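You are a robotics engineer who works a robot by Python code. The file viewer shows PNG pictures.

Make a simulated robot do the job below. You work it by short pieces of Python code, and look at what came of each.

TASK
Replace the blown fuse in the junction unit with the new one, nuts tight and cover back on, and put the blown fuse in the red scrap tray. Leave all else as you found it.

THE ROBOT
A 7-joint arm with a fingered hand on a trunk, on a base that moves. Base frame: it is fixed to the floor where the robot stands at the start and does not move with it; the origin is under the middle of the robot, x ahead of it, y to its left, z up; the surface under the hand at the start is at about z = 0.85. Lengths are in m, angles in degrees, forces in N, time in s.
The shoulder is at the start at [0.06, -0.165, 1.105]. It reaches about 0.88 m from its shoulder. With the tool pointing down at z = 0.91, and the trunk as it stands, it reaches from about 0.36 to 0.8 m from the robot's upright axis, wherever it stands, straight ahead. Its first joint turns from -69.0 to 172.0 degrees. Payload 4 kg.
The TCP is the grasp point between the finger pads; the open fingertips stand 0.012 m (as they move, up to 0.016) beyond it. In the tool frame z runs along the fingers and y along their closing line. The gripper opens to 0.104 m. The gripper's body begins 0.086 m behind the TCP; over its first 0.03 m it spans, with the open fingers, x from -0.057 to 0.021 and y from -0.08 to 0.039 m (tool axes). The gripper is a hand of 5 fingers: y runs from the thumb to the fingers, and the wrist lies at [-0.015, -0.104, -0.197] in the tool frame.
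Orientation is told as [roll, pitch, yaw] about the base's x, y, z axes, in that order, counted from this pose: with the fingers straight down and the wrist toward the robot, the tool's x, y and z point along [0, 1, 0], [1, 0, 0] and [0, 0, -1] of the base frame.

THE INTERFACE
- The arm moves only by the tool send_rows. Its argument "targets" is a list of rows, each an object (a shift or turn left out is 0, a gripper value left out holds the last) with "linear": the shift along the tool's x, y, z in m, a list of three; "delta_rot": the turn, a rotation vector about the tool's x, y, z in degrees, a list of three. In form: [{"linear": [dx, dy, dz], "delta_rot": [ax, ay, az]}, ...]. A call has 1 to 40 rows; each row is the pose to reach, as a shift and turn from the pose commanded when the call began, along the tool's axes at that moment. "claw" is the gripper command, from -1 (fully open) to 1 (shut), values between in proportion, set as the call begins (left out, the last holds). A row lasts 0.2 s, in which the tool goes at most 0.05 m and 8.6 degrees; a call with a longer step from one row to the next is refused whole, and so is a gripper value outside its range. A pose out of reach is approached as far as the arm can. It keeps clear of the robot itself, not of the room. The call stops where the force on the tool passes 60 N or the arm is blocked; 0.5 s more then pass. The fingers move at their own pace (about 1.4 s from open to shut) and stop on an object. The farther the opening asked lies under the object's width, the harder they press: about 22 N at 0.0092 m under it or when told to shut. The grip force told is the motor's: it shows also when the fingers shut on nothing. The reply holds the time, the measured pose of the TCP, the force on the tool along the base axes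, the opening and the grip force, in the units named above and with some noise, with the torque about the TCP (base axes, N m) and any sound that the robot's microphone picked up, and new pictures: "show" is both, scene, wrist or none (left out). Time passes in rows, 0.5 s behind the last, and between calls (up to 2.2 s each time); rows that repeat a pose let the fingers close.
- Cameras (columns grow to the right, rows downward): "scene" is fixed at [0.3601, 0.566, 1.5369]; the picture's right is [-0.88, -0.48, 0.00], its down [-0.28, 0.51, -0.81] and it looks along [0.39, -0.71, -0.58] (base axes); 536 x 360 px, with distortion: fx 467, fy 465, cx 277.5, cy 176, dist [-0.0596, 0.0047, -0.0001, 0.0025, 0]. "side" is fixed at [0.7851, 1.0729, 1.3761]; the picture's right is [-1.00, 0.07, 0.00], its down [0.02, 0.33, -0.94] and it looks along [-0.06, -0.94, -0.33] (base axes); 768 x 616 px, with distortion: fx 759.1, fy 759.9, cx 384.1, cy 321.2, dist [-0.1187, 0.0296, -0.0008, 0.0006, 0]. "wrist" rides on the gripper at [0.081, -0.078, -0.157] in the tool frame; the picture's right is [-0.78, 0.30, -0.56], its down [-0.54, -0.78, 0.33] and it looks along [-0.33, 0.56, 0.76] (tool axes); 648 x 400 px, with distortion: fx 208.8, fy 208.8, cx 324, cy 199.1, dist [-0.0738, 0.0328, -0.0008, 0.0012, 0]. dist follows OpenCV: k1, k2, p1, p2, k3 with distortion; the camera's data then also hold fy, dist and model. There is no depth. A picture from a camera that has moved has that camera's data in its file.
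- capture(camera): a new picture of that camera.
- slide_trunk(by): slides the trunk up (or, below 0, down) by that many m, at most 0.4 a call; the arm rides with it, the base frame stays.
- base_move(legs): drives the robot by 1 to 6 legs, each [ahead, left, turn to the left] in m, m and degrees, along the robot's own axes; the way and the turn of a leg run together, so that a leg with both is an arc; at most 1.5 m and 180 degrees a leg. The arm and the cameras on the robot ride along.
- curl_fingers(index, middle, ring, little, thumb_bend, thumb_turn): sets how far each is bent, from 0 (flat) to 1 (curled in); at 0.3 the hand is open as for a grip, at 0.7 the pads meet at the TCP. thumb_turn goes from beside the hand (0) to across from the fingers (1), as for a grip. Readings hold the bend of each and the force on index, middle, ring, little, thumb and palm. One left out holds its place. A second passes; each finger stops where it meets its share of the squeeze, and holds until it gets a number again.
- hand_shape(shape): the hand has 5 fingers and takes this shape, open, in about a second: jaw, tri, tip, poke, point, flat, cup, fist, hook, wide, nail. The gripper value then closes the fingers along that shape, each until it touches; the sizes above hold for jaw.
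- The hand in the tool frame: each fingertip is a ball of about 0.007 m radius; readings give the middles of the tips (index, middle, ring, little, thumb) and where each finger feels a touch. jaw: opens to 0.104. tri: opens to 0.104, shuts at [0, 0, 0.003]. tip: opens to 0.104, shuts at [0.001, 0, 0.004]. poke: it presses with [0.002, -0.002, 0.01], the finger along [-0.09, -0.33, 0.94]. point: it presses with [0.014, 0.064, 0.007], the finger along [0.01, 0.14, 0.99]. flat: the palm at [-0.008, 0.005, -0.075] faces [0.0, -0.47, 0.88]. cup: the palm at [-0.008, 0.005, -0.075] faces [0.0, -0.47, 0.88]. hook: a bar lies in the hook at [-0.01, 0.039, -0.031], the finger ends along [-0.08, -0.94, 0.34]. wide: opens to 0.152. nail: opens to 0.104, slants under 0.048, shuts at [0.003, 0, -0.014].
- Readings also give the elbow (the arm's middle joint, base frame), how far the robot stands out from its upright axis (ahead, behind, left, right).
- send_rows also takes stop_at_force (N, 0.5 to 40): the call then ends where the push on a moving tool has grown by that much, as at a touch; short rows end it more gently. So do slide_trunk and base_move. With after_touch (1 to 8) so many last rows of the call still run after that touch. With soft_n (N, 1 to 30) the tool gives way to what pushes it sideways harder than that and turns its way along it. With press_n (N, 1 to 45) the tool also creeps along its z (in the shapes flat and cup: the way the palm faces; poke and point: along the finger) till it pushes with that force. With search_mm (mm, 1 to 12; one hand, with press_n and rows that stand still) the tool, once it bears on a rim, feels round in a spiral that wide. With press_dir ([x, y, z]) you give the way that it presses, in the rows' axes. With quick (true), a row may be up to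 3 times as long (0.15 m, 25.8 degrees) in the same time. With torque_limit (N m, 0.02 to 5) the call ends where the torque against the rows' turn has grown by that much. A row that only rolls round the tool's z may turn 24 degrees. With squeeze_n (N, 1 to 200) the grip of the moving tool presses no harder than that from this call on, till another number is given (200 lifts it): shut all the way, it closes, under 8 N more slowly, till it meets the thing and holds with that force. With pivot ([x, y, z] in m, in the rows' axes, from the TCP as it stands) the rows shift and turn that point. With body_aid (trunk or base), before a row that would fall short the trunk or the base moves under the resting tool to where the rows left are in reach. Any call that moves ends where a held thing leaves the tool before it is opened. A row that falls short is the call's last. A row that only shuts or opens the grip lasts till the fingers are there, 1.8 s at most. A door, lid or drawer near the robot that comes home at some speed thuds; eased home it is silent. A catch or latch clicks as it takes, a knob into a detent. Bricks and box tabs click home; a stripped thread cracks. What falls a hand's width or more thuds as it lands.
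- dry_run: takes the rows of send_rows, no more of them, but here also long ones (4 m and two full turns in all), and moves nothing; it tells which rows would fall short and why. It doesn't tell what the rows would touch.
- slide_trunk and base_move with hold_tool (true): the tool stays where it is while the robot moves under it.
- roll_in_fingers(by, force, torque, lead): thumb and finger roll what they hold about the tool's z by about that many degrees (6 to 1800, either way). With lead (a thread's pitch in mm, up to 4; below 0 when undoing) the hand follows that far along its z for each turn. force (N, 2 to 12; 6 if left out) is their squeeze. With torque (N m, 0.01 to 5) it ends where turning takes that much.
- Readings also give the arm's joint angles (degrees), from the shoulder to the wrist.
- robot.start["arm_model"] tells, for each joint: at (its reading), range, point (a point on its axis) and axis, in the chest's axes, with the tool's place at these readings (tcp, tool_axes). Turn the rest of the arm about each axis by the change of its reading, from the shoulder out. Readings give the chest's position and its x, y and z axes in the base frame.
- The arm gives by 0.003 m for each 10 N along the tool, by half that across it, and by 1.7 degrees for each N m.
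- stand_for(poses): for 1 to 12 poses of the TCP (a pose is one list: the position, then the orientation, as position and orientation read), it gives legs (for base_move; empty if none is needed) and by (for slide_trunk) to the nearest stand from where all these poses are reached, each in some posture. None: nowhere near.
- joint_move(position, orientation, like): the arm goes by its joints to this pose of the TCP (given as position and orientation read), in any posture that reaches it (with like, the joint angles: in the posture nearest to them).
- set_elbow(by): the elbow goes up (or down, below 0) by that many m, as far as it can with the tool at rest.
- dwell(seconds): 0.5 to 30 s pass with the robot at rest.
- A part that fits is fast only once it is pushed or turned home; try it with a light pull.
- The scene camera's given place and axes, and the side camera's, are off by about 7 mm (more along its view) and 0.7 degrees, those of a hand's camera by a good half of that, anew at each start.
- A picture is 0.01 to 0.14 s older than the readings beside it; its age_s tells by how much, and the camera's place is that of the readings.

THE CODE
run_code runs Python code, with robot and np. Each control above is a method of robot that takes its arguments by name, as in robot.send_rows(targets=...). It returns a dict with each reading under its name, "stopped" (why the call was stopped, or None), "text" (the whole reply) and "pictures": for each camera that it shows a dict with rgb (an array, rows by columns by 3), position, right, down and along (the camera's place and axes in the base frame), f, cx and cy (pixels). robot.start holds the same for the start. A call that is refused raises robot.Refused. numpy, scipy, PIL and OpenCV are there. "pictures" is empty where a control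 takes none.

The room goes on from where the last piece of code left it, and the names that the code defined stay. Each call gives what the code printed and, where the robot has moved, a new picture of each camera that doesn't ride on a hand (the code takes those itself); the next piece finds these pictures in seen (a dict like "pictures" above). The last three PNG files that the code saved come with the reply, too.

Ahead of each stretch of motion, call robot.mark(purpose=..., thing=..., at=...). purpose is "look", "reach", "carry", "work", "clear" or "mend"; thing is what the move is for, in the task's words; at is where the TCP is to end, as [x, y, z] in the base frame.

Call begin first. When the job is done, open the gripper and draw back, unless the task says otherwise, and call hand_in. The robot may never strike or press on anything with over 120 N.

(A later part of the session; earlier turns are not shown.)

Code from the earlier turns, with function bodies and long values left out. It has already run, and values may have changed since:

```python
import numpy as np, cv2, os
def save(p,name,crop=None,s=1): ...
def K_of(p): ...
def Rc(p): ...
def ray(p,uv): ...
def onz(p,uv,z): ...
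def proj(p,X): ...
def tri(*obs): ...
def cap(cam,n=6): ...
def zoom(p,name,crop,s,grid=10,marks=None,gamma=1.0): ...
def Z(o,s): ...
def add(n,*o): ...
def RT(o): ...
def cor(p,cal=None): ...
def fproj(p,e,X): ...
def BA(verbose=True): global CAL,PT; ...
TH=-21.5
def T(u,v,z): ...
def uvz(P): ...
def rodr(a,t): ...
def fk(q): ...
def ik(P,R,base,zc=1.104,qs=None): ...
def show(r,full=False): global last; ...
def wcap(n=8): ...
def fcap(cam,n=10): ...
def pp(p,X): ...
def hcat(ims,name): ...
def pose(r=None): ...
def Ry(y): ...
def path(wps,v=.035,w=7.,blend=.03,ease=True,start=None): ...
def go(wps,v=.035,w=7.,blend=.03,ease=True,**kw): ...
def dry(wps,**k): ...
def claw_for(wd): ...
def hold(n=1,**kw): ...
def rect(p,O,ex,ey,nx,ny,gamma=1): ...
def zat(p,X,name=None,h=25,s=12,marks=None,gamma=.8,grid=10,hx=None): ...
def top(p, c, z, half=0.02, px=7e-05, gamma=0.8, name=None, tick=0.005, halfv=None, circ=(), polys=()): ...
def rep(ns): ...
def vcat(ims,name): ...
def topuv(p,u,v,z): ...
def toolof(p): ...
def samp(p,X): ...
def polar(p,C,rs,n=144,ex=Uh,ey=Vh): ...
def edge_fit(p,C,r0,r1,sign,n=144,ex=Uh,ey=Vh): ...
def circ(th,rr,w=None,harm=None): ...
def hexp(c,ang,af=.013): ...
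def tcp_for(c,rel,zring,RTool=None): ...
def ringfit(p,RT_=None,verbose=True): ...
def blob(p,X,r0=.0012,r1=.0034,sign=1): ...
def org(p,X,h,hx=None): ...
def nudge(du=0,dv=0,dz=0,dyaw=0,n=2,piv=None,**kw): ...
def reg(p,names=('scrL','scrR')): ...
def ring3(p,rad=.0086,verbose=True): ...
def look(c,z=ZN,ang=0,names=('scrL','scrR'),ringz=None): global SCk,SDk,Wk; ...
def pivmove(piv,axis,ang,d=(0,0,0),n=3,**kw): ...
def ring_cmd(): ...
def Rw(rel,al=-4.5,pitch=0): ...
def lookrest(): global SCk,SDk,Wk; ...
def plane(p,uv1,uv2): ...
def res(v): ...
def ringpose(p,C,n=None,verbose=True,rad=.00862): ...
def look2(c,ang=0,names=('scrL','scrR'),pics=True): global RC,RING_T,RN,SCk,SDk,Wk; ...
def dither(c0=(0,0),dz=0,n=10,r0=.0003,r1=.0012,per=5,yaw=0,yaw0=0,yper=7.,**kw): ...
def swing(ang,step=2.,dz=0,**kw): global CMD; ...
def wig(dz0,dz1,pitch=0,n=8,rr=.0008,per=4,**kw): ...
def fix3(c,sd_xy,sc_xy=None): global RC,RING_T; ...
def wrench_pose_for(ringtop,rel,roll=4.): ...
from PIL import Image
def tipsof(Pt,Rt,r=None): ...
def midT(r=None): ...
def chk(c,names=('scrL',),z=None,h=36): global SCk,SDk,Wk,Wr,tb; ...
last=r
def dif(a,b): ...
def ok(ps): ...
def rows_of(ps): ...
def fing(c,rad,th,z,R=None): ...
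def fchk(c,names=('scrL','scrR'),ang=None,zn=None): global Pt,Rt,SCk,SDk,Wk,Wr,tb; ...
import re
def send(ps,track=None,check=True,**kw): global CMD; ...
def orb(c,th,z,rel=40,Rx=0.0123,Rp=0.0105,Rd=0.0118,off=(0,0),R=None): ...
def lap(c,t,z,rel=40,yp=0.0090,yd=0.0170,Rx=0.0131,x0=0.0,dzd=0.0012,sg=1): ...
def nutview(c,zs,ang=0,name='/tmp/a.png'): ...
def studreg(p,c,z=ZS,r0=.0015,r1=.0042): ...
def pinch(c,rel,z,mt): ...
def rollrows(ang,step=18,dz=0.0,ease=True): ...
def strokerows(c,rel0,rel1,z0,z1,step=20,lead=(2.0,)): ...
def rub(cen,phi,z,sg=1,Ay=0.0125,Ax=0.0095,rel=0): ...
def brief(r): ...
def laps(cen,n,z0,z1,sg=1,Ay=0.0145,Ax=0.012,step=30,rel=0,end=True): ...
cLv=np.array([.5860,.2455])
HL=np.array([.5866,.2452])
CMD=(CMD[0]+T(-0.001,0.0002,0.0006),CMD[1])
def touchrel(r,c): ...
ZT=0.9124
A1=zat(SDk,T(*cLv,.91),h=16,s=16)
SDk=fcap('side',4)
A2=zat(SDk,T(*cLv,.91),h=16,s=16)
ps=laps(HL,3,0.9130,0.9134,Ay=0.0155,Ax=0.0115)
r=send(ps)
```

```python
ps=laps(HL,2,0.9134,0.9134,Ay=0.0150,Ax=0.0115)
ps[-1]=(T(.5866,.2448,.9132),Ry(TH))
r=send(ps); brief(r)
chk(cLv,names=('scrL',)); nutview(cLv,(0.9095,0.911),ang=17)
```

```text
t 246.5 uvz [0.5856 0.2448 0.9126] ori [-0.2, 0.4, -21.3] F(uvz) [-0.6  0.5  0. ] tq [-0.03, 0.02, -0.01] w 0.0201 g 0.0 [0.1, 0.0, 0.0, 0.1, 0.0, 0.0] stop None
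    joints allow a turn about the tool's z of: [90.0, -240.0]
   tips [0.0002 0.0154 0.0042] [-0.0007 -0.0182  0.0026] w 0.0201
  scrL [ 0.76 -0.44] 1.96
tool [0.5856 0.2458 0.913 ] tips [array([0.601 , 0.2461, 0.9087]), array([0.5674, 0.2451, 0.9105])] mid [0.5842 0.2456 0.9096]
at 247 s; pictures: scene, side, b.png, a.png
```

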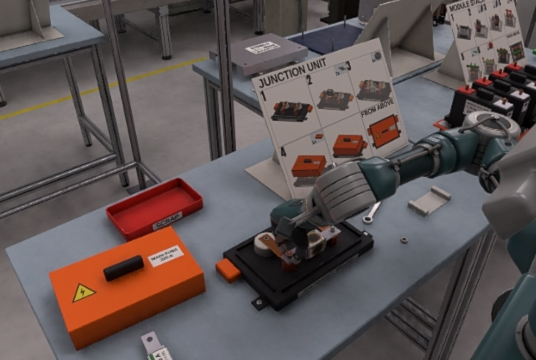

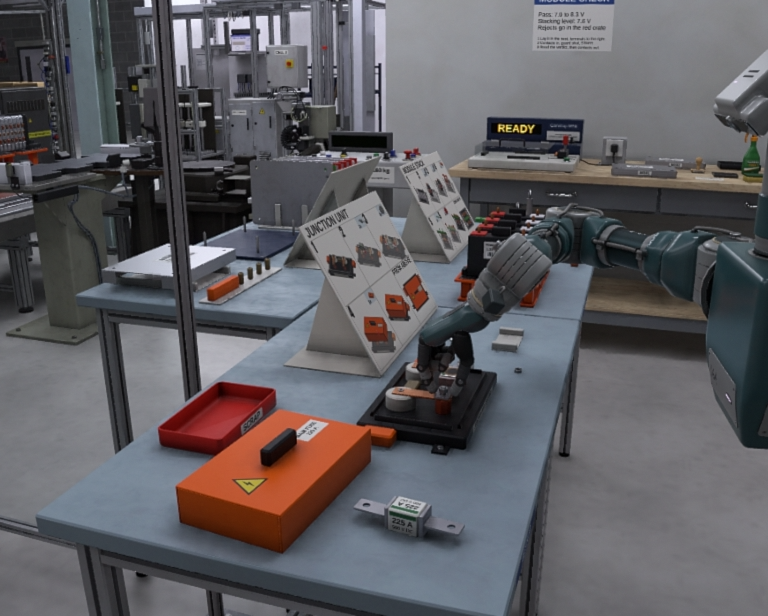

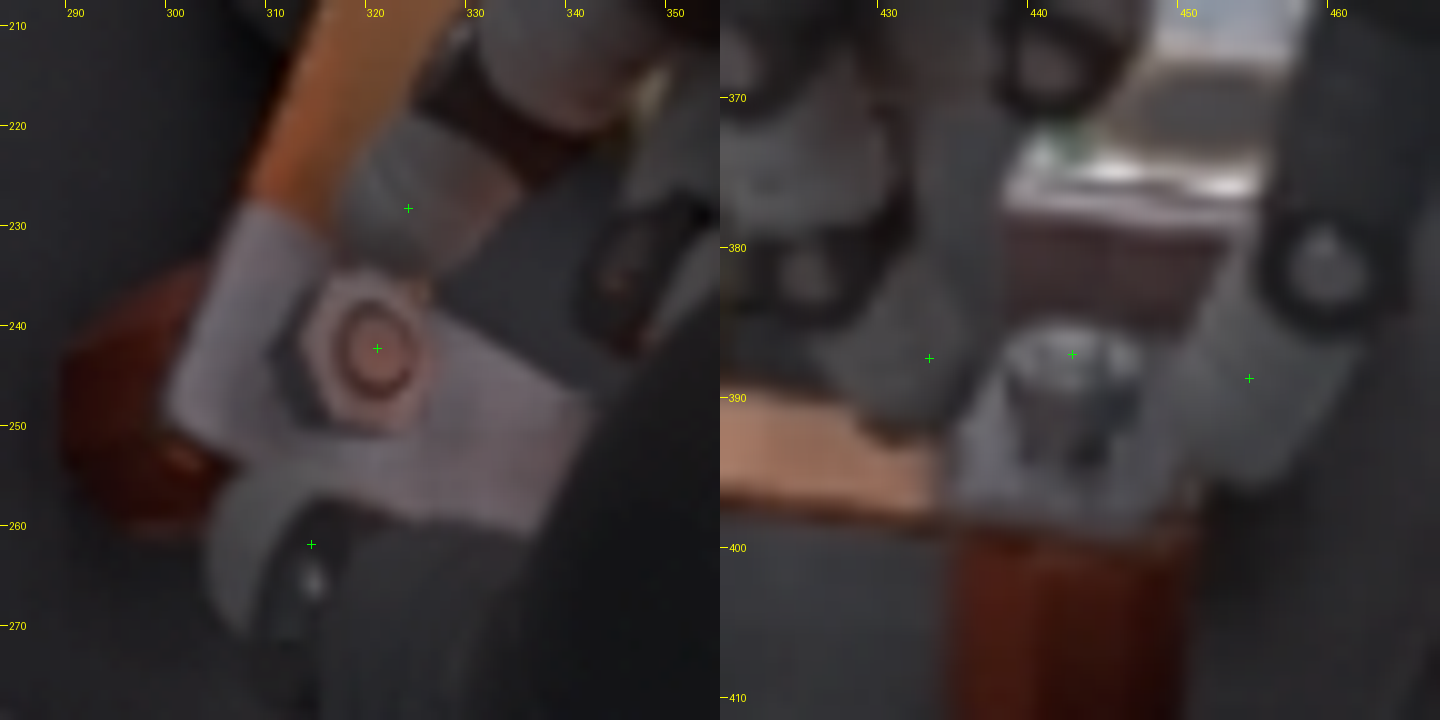

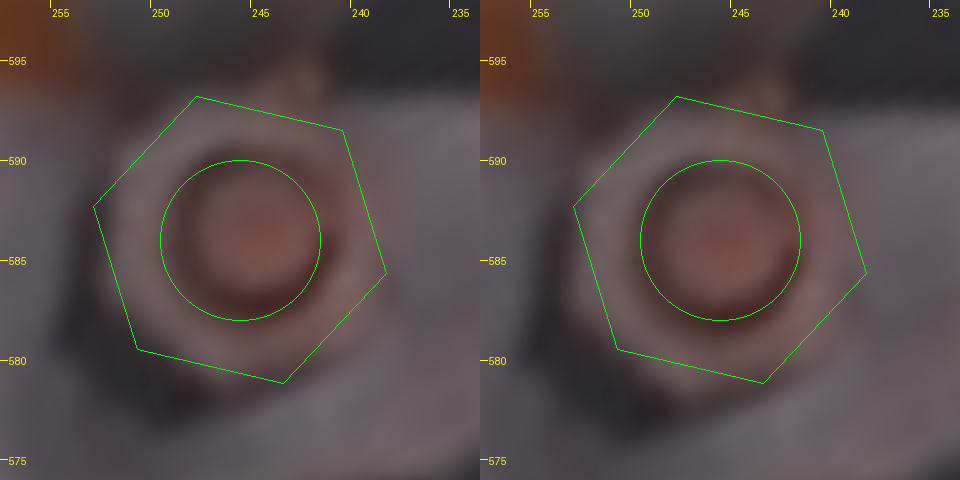

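```python
tg=(T(.5873,.2449,0.9139),Ry(TH+18))
robot.mark(purpose='work',thing='left fuse nut',at=list(map(float,tg[0]+np.array([0,0,.004]))))
r=send([(T(.587,.2449,.9137),Ry(TH+8)),(tg[0],Ry(TH+15)),tg])
r=send([tg],claw=1,squeeze_n=5); brief(r)
ps=[(tg[0]+np.array([0,0,0.001*k]),tg[1]) for k in range(1,5)]
r=send(ps,stop_at_force=3.0); brief(r)
chk(cLv); nutview(cLv,(0.911,0.914),ang=50)
```

```text
t 247.5 uvz [0.5889 0.2456 0.914 ] ori [-0.2, 0.6, -3.5] F(uvz) [ 0.5 -1.  -1.3] tq [0.03, 0.04, 0.02] w 0.0201 g 0.0 [0.0, 0.0, 0.0, 0.0, 0.0, 0.0] stop None
    joints allow a turn about the tool's z of: [110.0, -220.0]
t 248.8 uvz [0.5887 0.2453 0.914 ] ori [-0.2, 0.6, -3.8] F(uvz) [ 0.6 -1.8  0.4] tq [-0.04, 0.01, 0.02] w 0.0095 g 4.9 [4.3, 0.0, 0.0, 0.1, 4.8, 0.1] stop None
    mean force: [0.22, -0.12, 0.27] | touch: [[0.0012, 0.0057, 0.0041], -, -, -, [0.0007, -0.0074, 0.0039]] | joints allow a turn about the tool's z of: [110.0, -220.0]
   tips [0.0009 0.0106 0.0041] [-0.0001 -0.0122  0.0028] w 0.0095
t 250.2 uvz [0.5863 0.2442 0.9143] ori [-0.2, 0.6, -3.8] F(uvz) [ 0.2 -0.7 -0.3] tq [-0.01, 0.0, -0.03] w 0.0101 g 5.3 [3.9, 0.0, 0.0, 0.0, 4.6, 0.0] stop stopped in row 4: the force on the tool changed by as much as was asked; the commanded pose now lies on the row's line, as far along as the tool got
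    touch: [[0.001, 0.0057, 0.0041], -, -, -, [0.0, -0.0069, 0.0031]] | joints allow a turn about the tool's z of: [110.0, -220.0] | stopped in row 4: the force on the tool changed by as much as was asked; the commanded pose now lies on the row's line, as far along as the tool got
   tips [0.0009 0.0106 0.0041] [-0.0001 -0.0122  0.0028] w 0.0101
  scrL [-1.02  1.3 ] 2.38
tool [0.5884 0.2436 0.9143] tips [array([0.5981, 0.2477, 0.9101]), array([0.5768, 0.2397, 0.9116])] mid [0.5874 0.2437 0.9108]
at 250 s; pictures: scene, side, b.png, a.png
```

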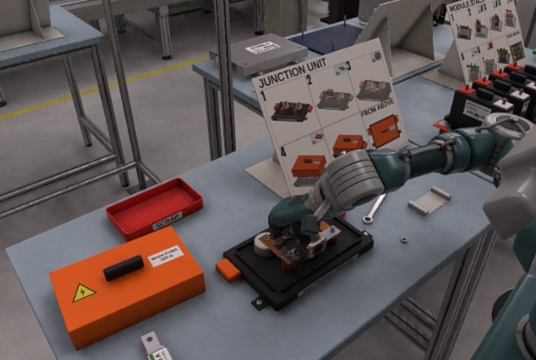

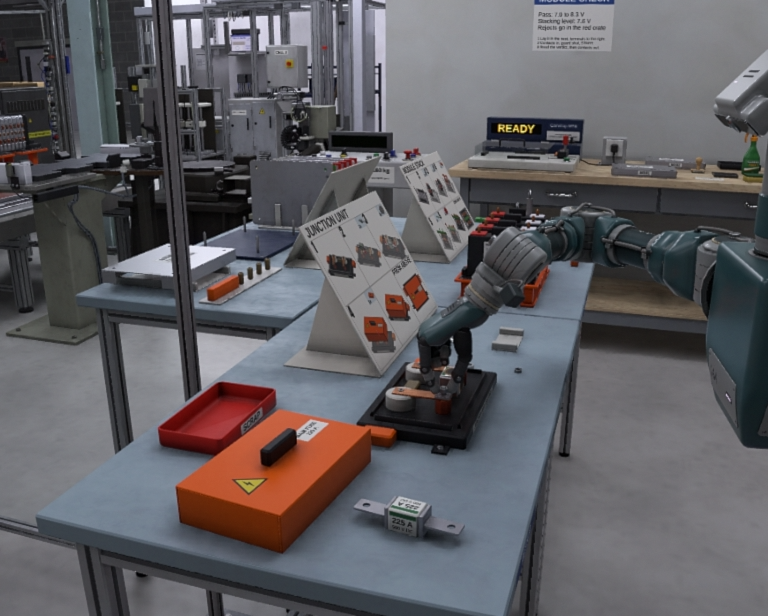

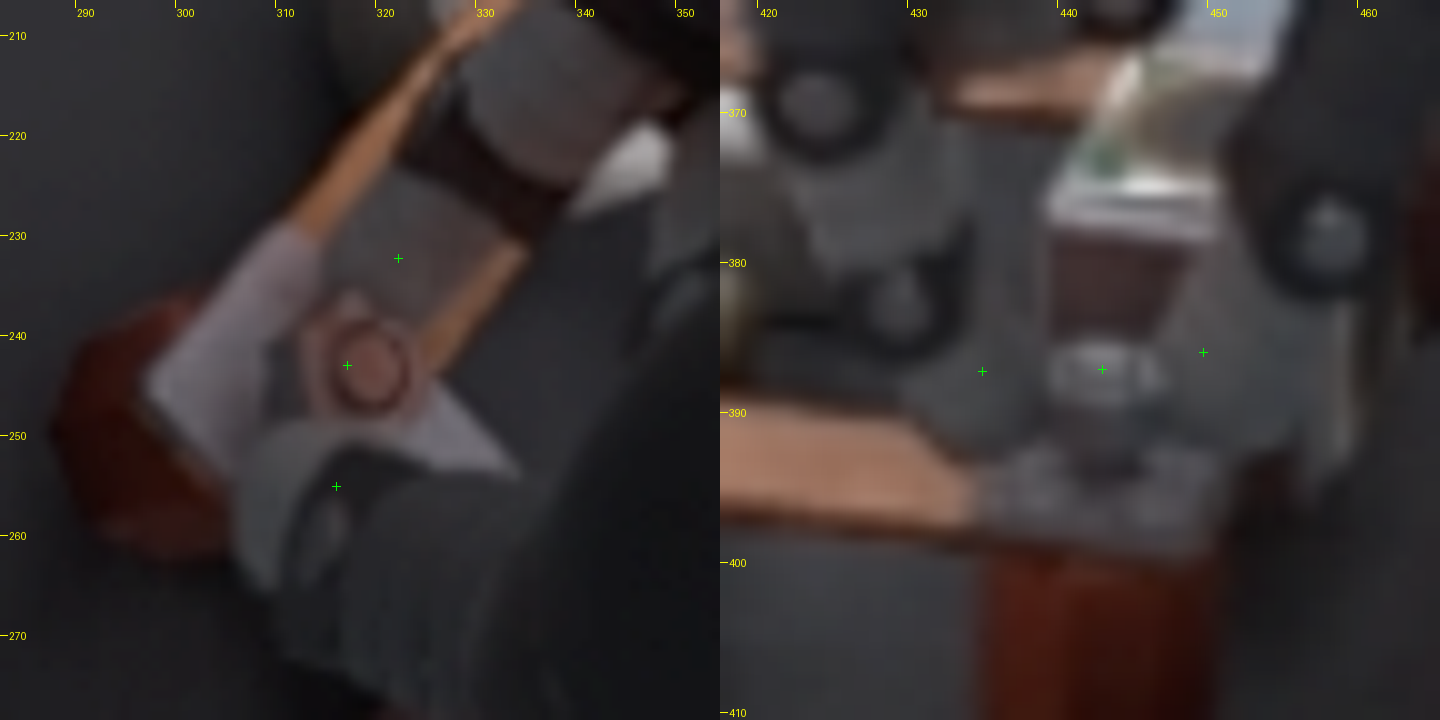

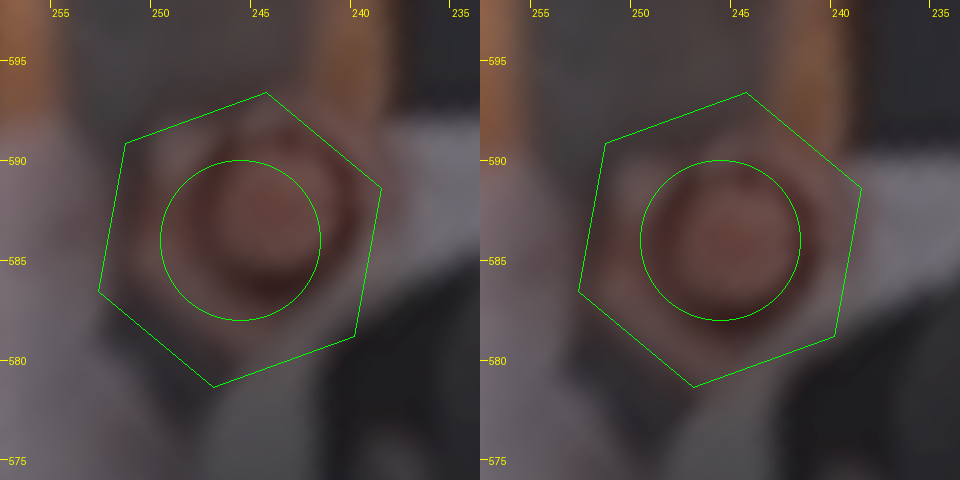

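```python
P0,Rc0=CMD; print(uvz(P0))
Pc=T(uvz(P0)[0],uvz(P0)[1],0.9143)
ps=[(Pc+np.array([0,0,0.0018*min(1,k/5)]),Ry(TH+18+a_)) for k,a_ in enumerate([5,13,21,29,37,45,53,61,69,77,85,93,100,105],1)]
r=send(ps,torque_limit=0.15); brief(r)
chk(cLv,names=()); print(uvz(CMD[0]))
```

```text
[0.5873 0.2449 0.9154]
t 253.4 uvz [0.587  0.2464 0.9158] ori [0.4, -0.4, 101.5] F(uvz) [ 0.4 -0.4 -0.5] tq [0.01, 0.0, -0.06] w 0.0102 g 5.0 [4.3, 0.0, 0.0, 0.0, 4.5, 0.1] stop None
    touch: [[0.0006, 0.0072, 0.0035], -, -, -, [-0.001, -0.0054, 0.0035]] | joints allow a turn about the tool's z of: [240.0, -120.0]
   tips [0.0011 0.0124 0.0036] [ 0.0004 -0.0123  0.0029] w 0.0102
tool [0.5871 0.244  0.9143] tips [array([0.5793, 0.2538, 0.9108]), array([0.5934, 0.2335, 0.9114])] mid [0.5864 0.2436 0.9111]
[0.5873 0.2449 0.9161]
at 253 s; pictures: scene, side, b.png
```

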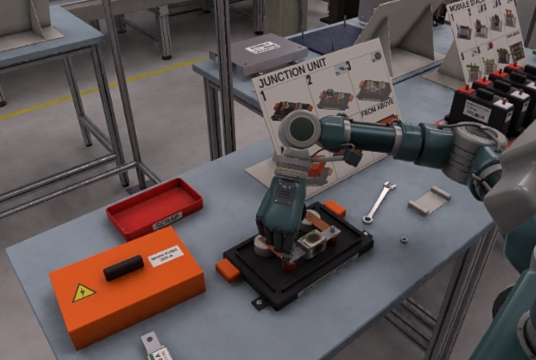

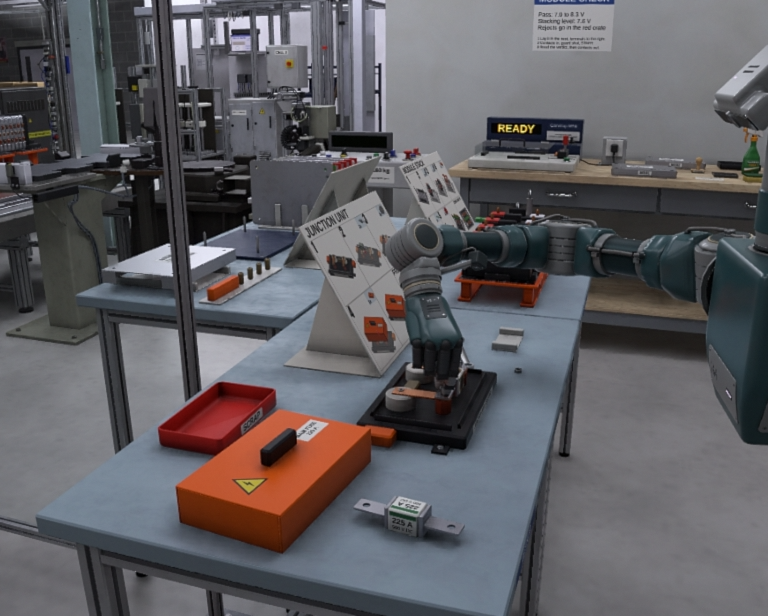

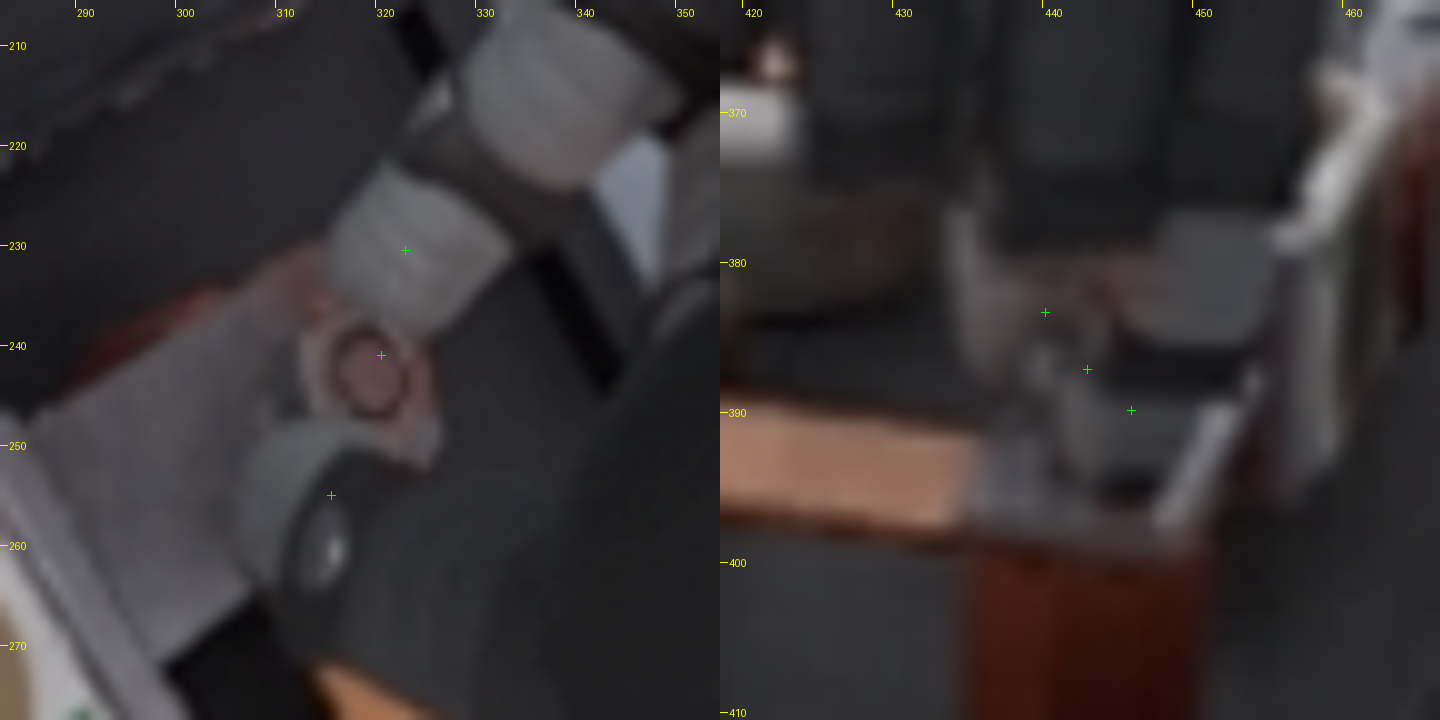

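```python
P0,Rc0=CMD
ps=[(P0+np.array([0,0,0.001*k]),Rc0) for k in range(1,6)]
r=send(ps,stop_at_force=3.0); brief(r)
chk(cLv,names=()); print(uvz(CMD[0]))
```

```text
t 254.9 uvz [0.5872 0.2449 0.9198] ori [0.4, -0.3, 101.4] F(uvz) [0.4 1.1 0.1] tq [-0.02, 0.02, -0.02] w 0.0102 g 4.7 [4.7, 0.0, 0.0, 0.0, 4.2, 0.0] stop None
    touch: [[0.0007, 0.0063, 0.0046], -, -, -, [0.0005, -0.0057, 0.0026]] | joints allow a turn about the tool's z of: [240.0, -120.0]
   tips [0.0011 0.0124 0.0036] [ 0.0004 -0.0123  0.0029] w 0.0102
tool [0.5869 0.2434 0.9206] tips [array([0.5792, 0.2532, 0.917 ]), array([0.5932, 0.2329, 0.9176])] mid [0.5862 0.243  0.9173]
[0.5873 0.2449 0.9211]
at 255 s; pictures: scene, side, b.png
```

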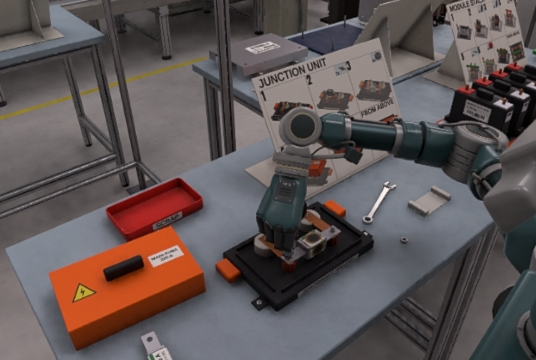

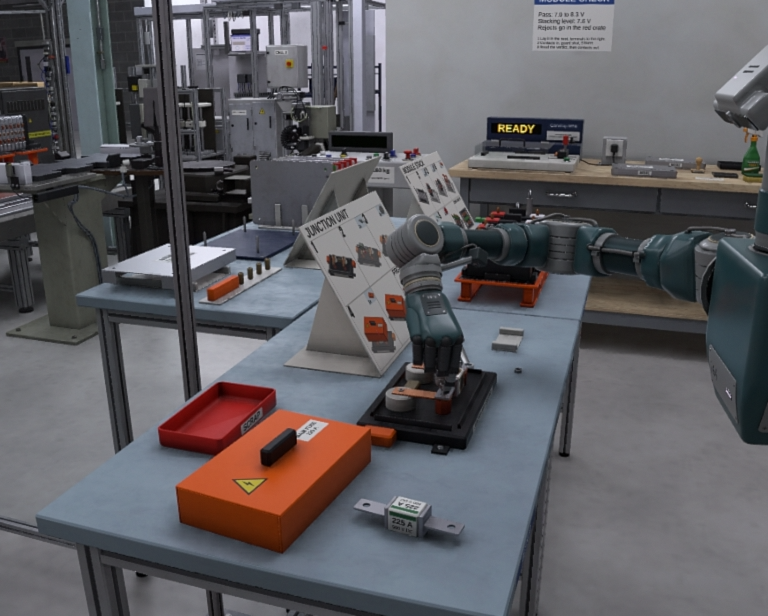

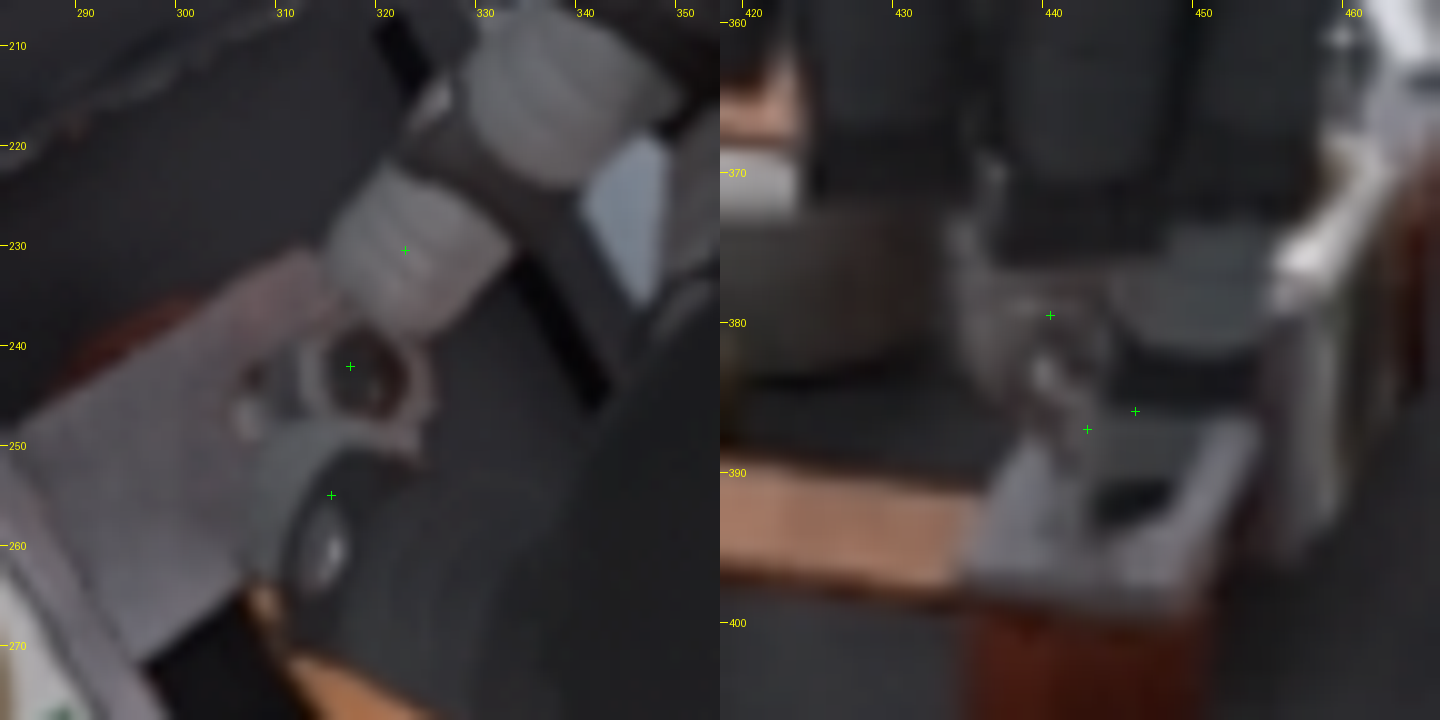

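```python
P0,Rc0=CMD
NL_SPOT=np.array([.565,.395])
ps=[(P0+np.array([0,0,dz]),Rc0) for dz in (0.004,0.009)]
ps+=path([(T(.578,.325,.932),Ry(TH+92)),(T(.566,.392,.895),Ry(TH+68)),(T(*NL_SPOT,.8675),Ry(TH+60))],v=0.028,w=8,blend=0.02,start=ps[-1])
print(len(ps))
robot.mark(purpose='carry',thing='left fuse nut',at=list(map(float,T(*NL_SPOT,.862))))
r=send(ps); brief(r)
P0,Rc0=CMD
r=send([(P0-np.array([0,0,0.0015*k]),Rc0) for k in range(1,7)],stop_at_force=1.5); brief(r)
chk(NL_SPOT,names=(),z=.855)
```

```text
11
t 257.7 uvz [0.5635 0.3954 0.8663] ori [0.2, 0.3, 38.7] F(uvz) [ 0.5 -0.1 -0.8] tq [0.0, -0.01, -0.02] w 0.0102 g 4.8 [4.3, 0.1, 0.0, 0.0, 4.2, 0.0] stop None
    touch: [[0.0015, 0.0068, 0.0039], -, -, -, [-0.0004, -0.0057, 0.0032]] | joints allow a turn about the tool's z of: [140.0, -190.0]
   tips [0.0011 0.0124 0.0036] [ 0.0004 -0.0123  0.0029] w 0.0102
t 259.1 uvz [0.5644 0.3963 0.8616] ori [0.2, 0.3, 38.7] F(uvz) [-0.4  0.6  0.9] tq [0.01, 0.01, -0.04] w 0.0102 g 5.1 [5.9, 0.1, 0.1, 0.0, 4.8, 0.1] stop stopped in row 5: the force on the tool changed by as much as was asked; the commanded pose now lies on the row's line, as far along as the tool got
    touch: [[0.0019, 0.008, 0.005], -, -, -, [0.0, -0.0057, 0.0024]] | joints allow a turn about the tool's z of: [140.0, -190.0] | stopped in row 5: the force on the tool changed by as much as was asked; the commanded pose now lies on the row's line, as far along as the tool got
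   tips [0.0011 0.0124 0.0036] [ 0.0004 -0.0123  0.0029] w 0.0102
tool [0.5639 0.3951 0.8628] tips [array([0.5691, 0.4064, 0.8591]), array([0.5575, 0.3846, 0.8599])] mid [0.5633 0.3955 0.8595]
at 259 s; pictures: scene, side, b.png
```

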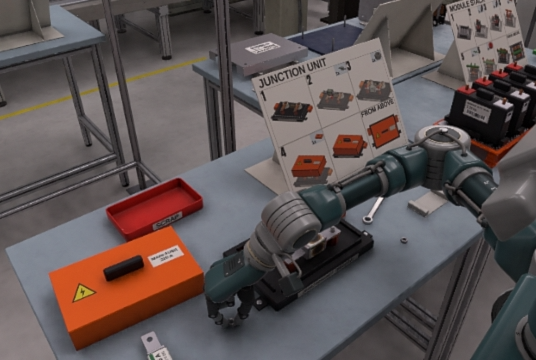

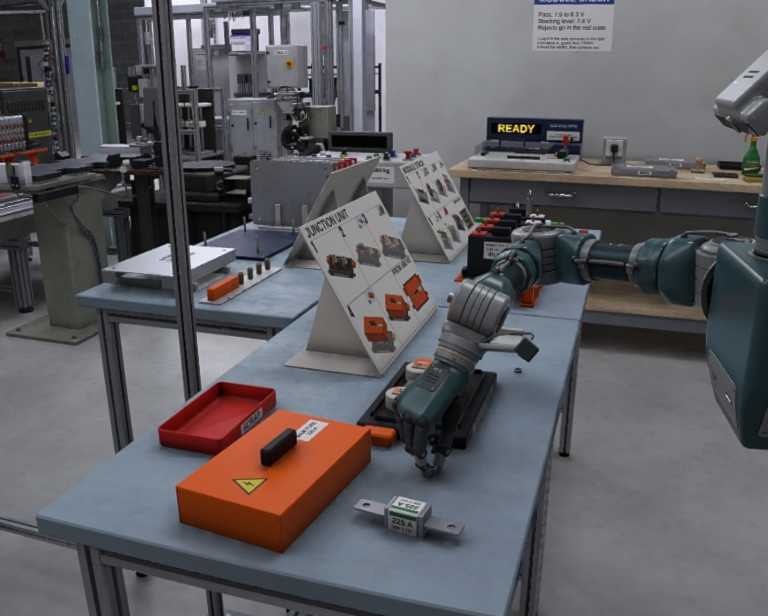

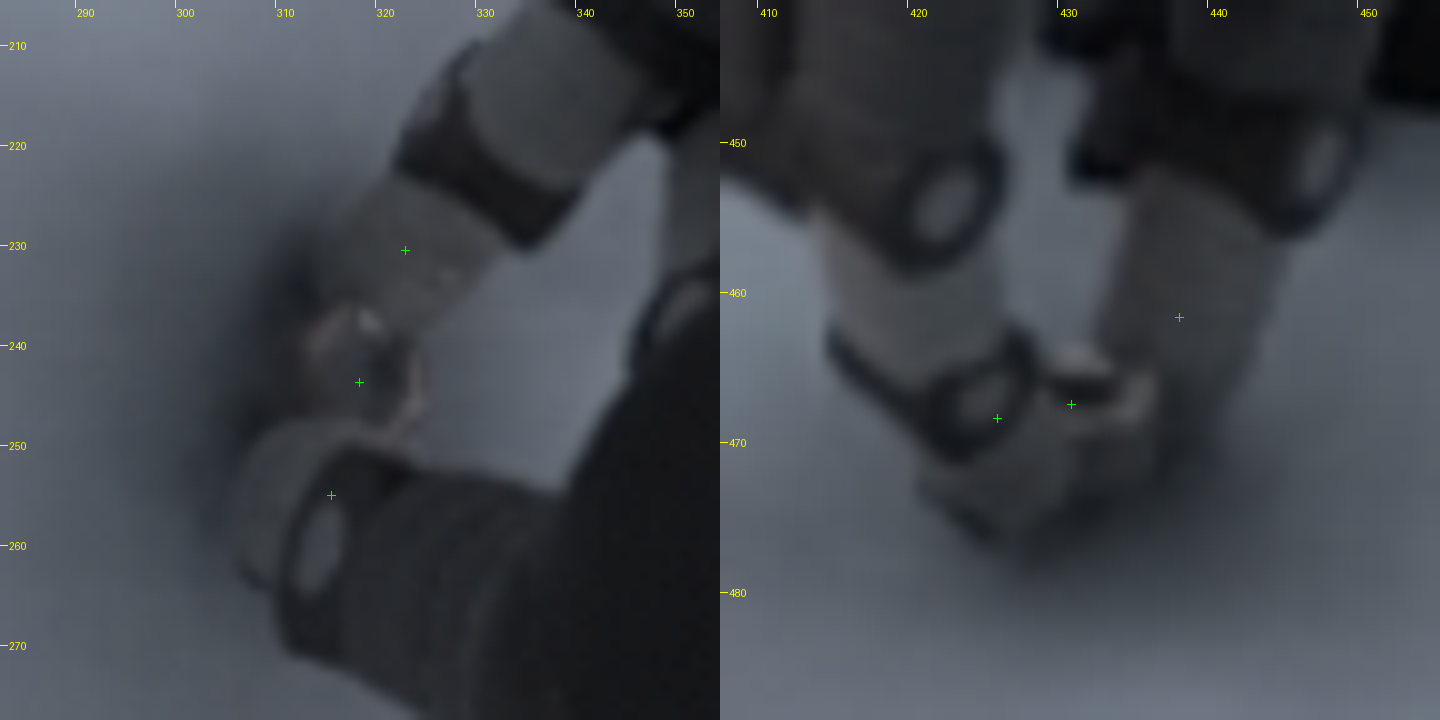

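```python
P0,Rc0=CMD
robot.mark(purpose='clear',thing='left fuse nut',at=list(map(float,P0+np.array([0,0,.03]))))
r=send([(P0+np.array([0,0,0.0008]),Rc0),(P0+np.array([0,0,0.0014]),Rc0)],claw=claw_for(0.022),squeeze_n=200); brief(r)
chk(NL_SPOT,names=(),z=.855); WNL=wcap(10)
nutview(NL_SPOT,(0.849,0.8555),ang=30)
Image.fromarray(np.uint8(np.clip(WNL['rgb'],0,255))).resize((1296,800),Image.LANCZOS).save('/tmp/w.png')
```

```text
t 260.8 uvz [0.5637 0.3957 0.8633] ori [0.2, 0.3, 38.7] F(uvz) [0.3 0.6 0.2] tq [0.04, -0.01, 0.02] w 0.021 g 0.1 [0.0, 0.0, 0.0, 0.0, 0.1, 0.0] stop None
    joints allow a turn about the tool's z of: [140.0, -190.0]
   tips [-0.0003  0.0178  0.0033] [ 0.0003 -0.0189  0.003 ] w 0.021
tool [0.5642 0.3943 0.8633] tips [array([0.5733, 0.4096, 0.8599]), array([0.5546, 0.378 , 0.8604])] mid [0.5639 0.3938 0.8601]
at 261 s; pictures: scene, side, b.png, a.png, w.png
```

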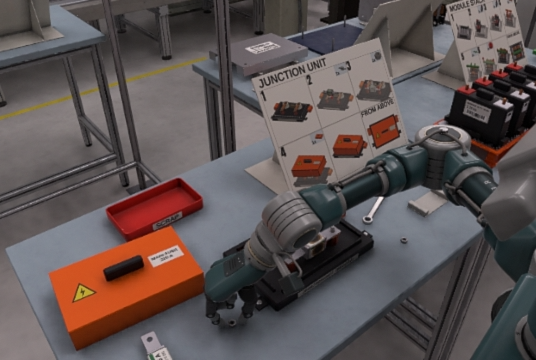

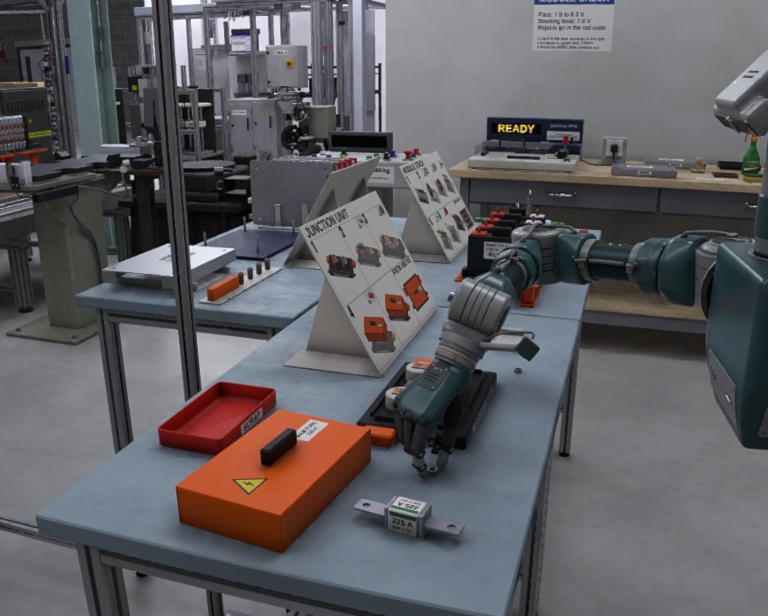

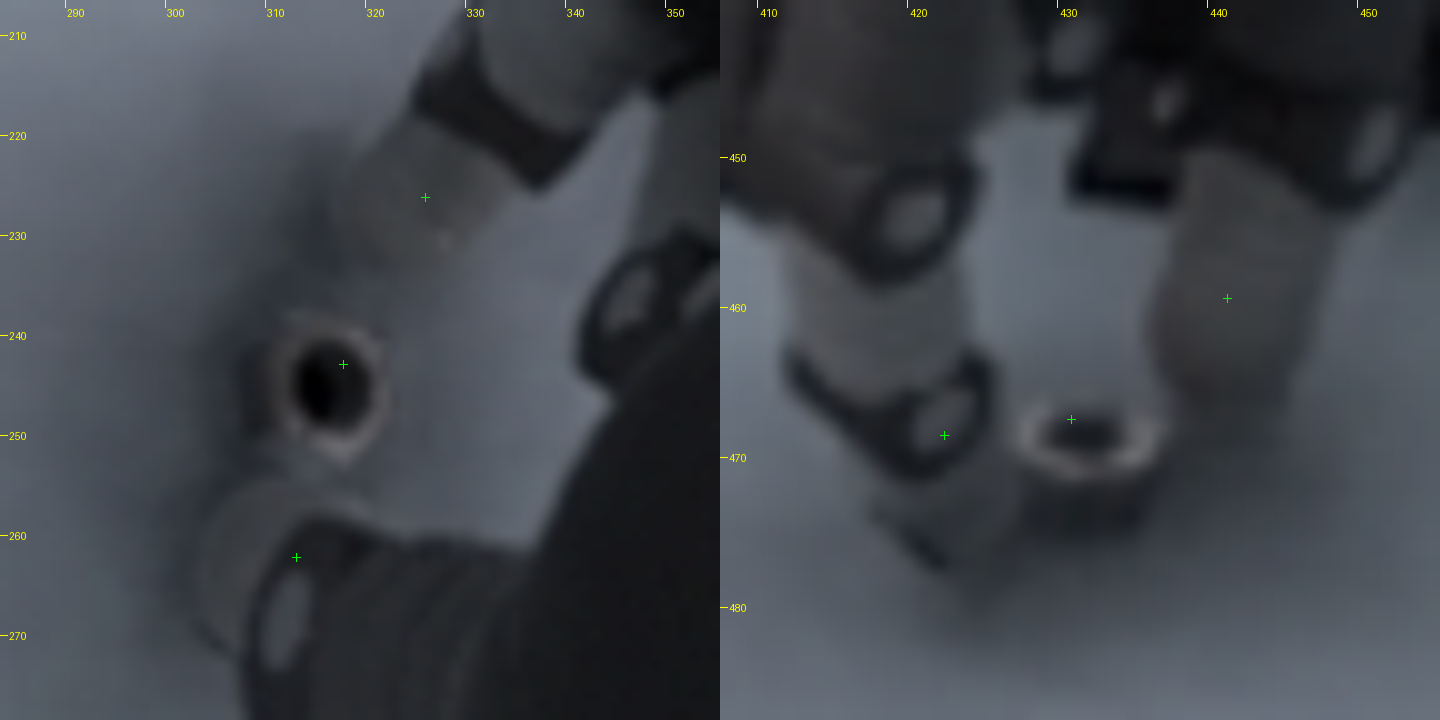

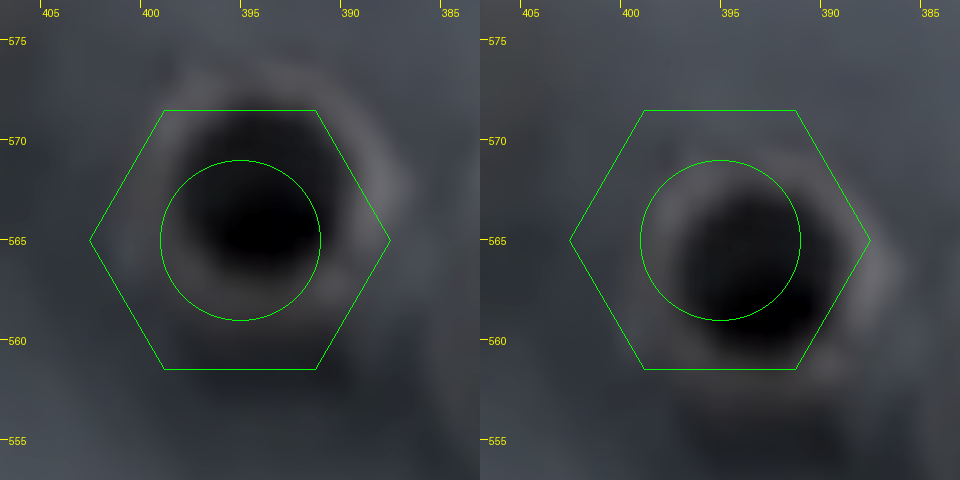

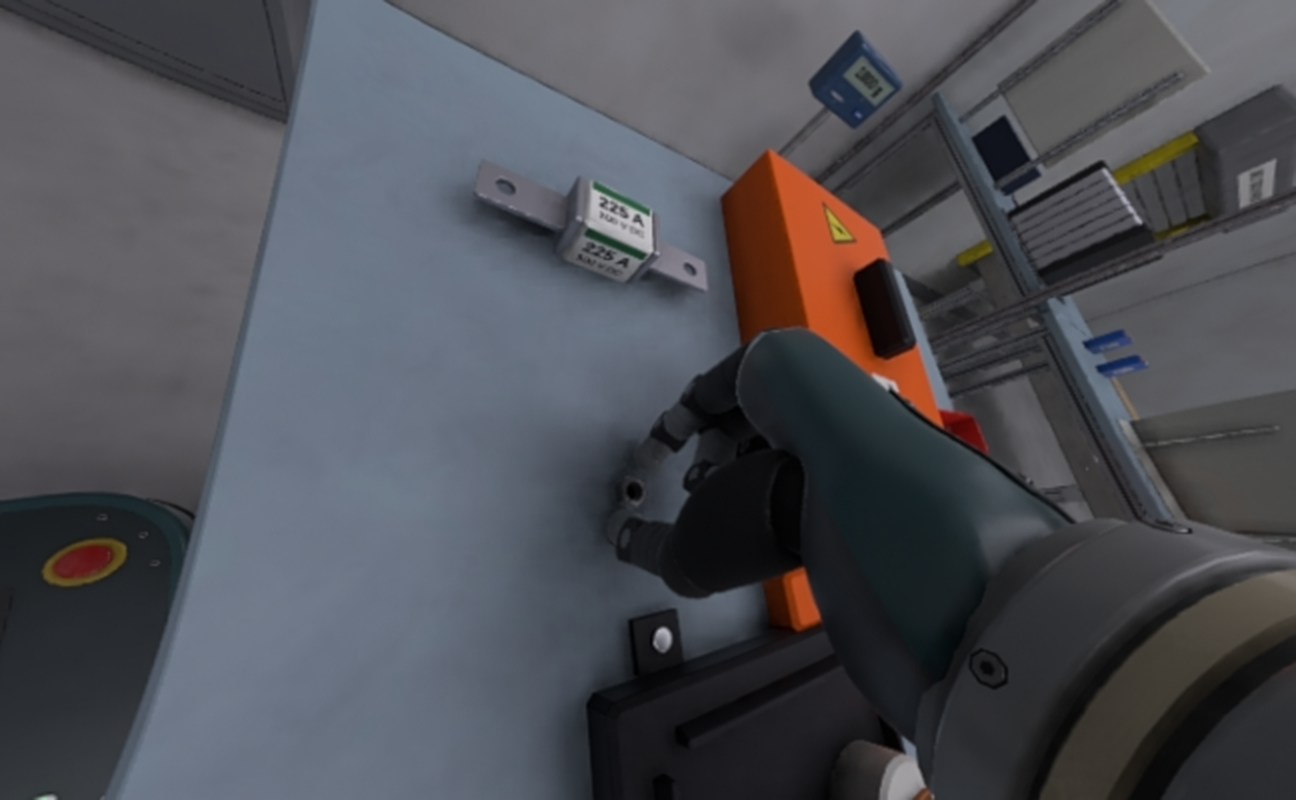

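```python
NL_SPOT=np.array([.5635,.3930])
top(WNL,(.557,.533),0.8655,half=0.08,halfv=0.035,px=2e-4,tick=0.01).rotate(0).save('/tmp/a.png')
P0,Rc0=CMD
FC=np.array([.5858,.1893])
hov=(T(*FC,0.945),Ry(TH))
ps=path([(T(.565,.391,.893),Ry(TH+55)),(T(.578,.31,.945),Ry(TH+30)),hov],v=0.035,w=8.3,blend=0.018)
print(len(ps))
robot.mark(purpose='reach',thing='blown fuse',at=list(map(float,T(*FC,.908))))
r=send(ps)
r=robot.hand_shape(shape='tri'); show(r); print(r['fingertips'])
Wk=wcap(6); Wr=reg(Wk,('scrL',)); print(uvz(toolof(Wr)[0]),uvz(CMD[0]))
hcat([top(Wr,FC,z,half=0.03,halfv=0.075,px=2e-4,tick=0.01) for z in (0.899,0.914)],'/tmp/b.png')
```

```text
9
t 263.2 uvz [0.5865 0.19   0.9466] ori [-0.3, 0.6, -21.6] F(uvz) [-0.6  0.1 -0.2] tq [0.0, 0.02, -0.02] w 0.021 g 0.1 [0.1, 0.1, 0.1, 0.1, 0.0, 0.1] stop None
    joints allow a turn about the tool's z of: [100.0, -230.0]
t 264.1 uvz [0.5864 0.19   0.9466] ori [-0.4, 0.6, -21.5] F(uvz) [ 0.5  1.1 -0.8] tq [0.01, 0.0, -0.02] w 0.0963 g 0.0 [0.0, 0.0, 0.0, 0.1, 0.0, 0.1] stop None
[[0.0077, 0.0568, 0.0032], [-0.0088, 0.0539, 0.0056], [-0.0249, -0.0073, -0.0562], [-0.036, -0.0089, -0.0624], [0.0005, -0.0578, 0.0017]]
  scrL [-1.46 -0.92] 1.88
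[0.5865228  0.19042    0.94532961] [0.5858 0.1893 0.945 ]
at 264 s; pictures: scene, side, a.png, b.png
```

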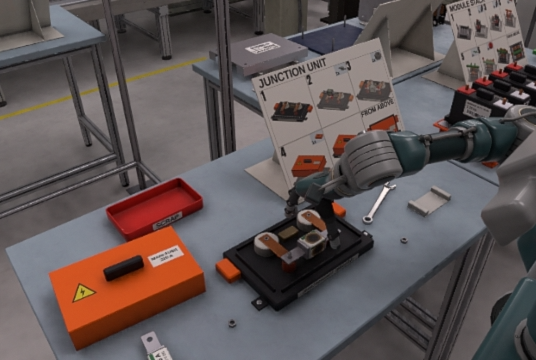

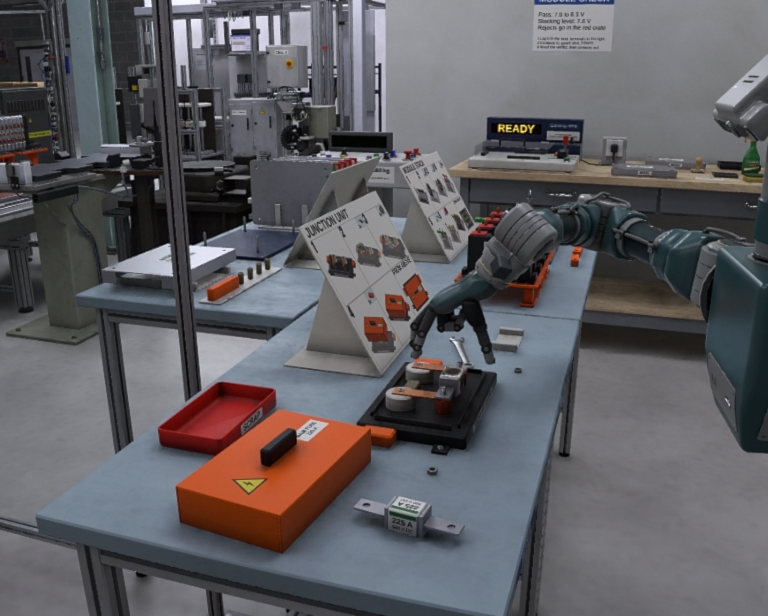

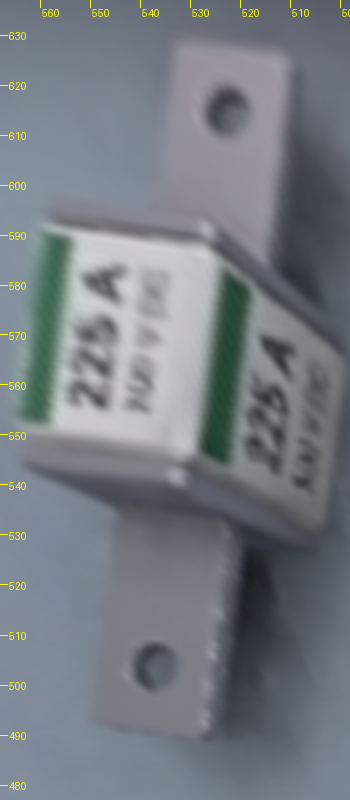

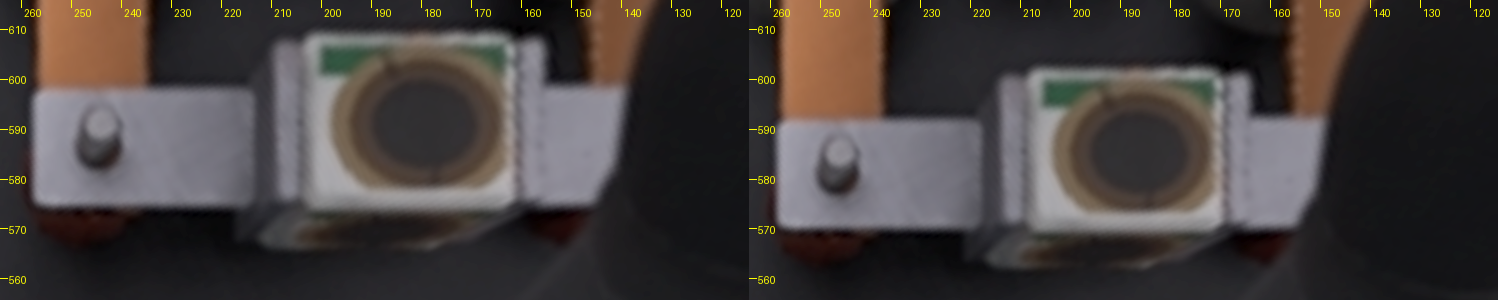

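```python
G_=(T(.5857,.1886,0.9070),Ry(TH))
r=send(path([G_],v=0.013),claw=claw_for(0.046)); brief(r)
r=send([G_],claw=1,squeeze_n=12); print(r['fingertips'])
WF0=wcap(6); PF0=pose(last)
robot.mark(purpose='carry',thing='blown fuse',at=list(map(float,T(.916,.355,.88))))
r=send([(G_[0]+np.array([0,0,dz]),G_[1]) for dz in (0.003,0.007,0.012,0.017,0.022)],stop_at_force=8); brief(r)
Wk=wcap(6); SDk=fcap('side',4)
hcat([zat(Wk,T(*FC,.92),h=60,s=6),zat(SDk,T(*FC,.92),h=40,s=9)],'/tmp/b.png')
```

```text
t 267.8 uvz [0.5848 0.1902 0.908 ] ori [-0.4, 0.6, -21.5] F(uvz) [ 0.2  0.5 -0.8] tq [-0.01, -0.03, 0.0] w 0.0468 g 0.0 [0.0, 0.1, 0.1, 0.0, 0.0, 0.1] stop None
    joints allow a turn about the tool's z of: [100.0, -240.0]
   tips [0.0092 0.0297 0.004 ] [-0.0005 -0.0312  0.0028] w 0.0468
t 269.8 uvz [0.5852 0.1899 0.908 ] ori [-0.4, 0.6, -21.5] F(uvz) [ 0.5 -0.   0.1] tq [0.0, -0.05, 0.01] w 0.029 g 12.2 [5.6, 5.7, 0.0, 0.0, 9.7, 0.0] stop None
    mean force: [0.68, -0.48, 0.21] | touch: [[0.0083, 0.016, 0.0042], [-0.0075, 0.0159, 0.0039], -, -, [-0.0001, -0.0164, 0.0019]] | joints allow a turn about the tool's z of: [100.0, -240.0]
[[0.008, 0.0206, 0.0042], [-0.0082, 0.021, 0.0041], [-0.0254, -0.0066, -0.0629], [-0.0365, -0.0083, -0.0694], [0.0005, -0.021, 0.0018]]
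t 271.3 uvz [0.5838 0.19   0.9311] ori [-0.4, 0.6, -21.5] F(uvz) [-0.2 -0.6 -2.8] tq [0.05, -0.01, 0.02] w 0.0285 g 11.7 [5.3, 5.3, 0.1, 0.0, 10.5, 0.1] stop None
    touch: [[0.0076, 0.0155, 0.004], [-0.0087, 0.016, 0.0047], -, -, [-0.0003, -0.0165, 0.0019]] | joints allow a turn about the tool's z of: [100.0, -230.0]
   tips [0.008  0.0206 0.0042] [ 0.0005 -0.021   0.0018] w 0.0285
at 271 s; pictures: scene, side, b.png
```

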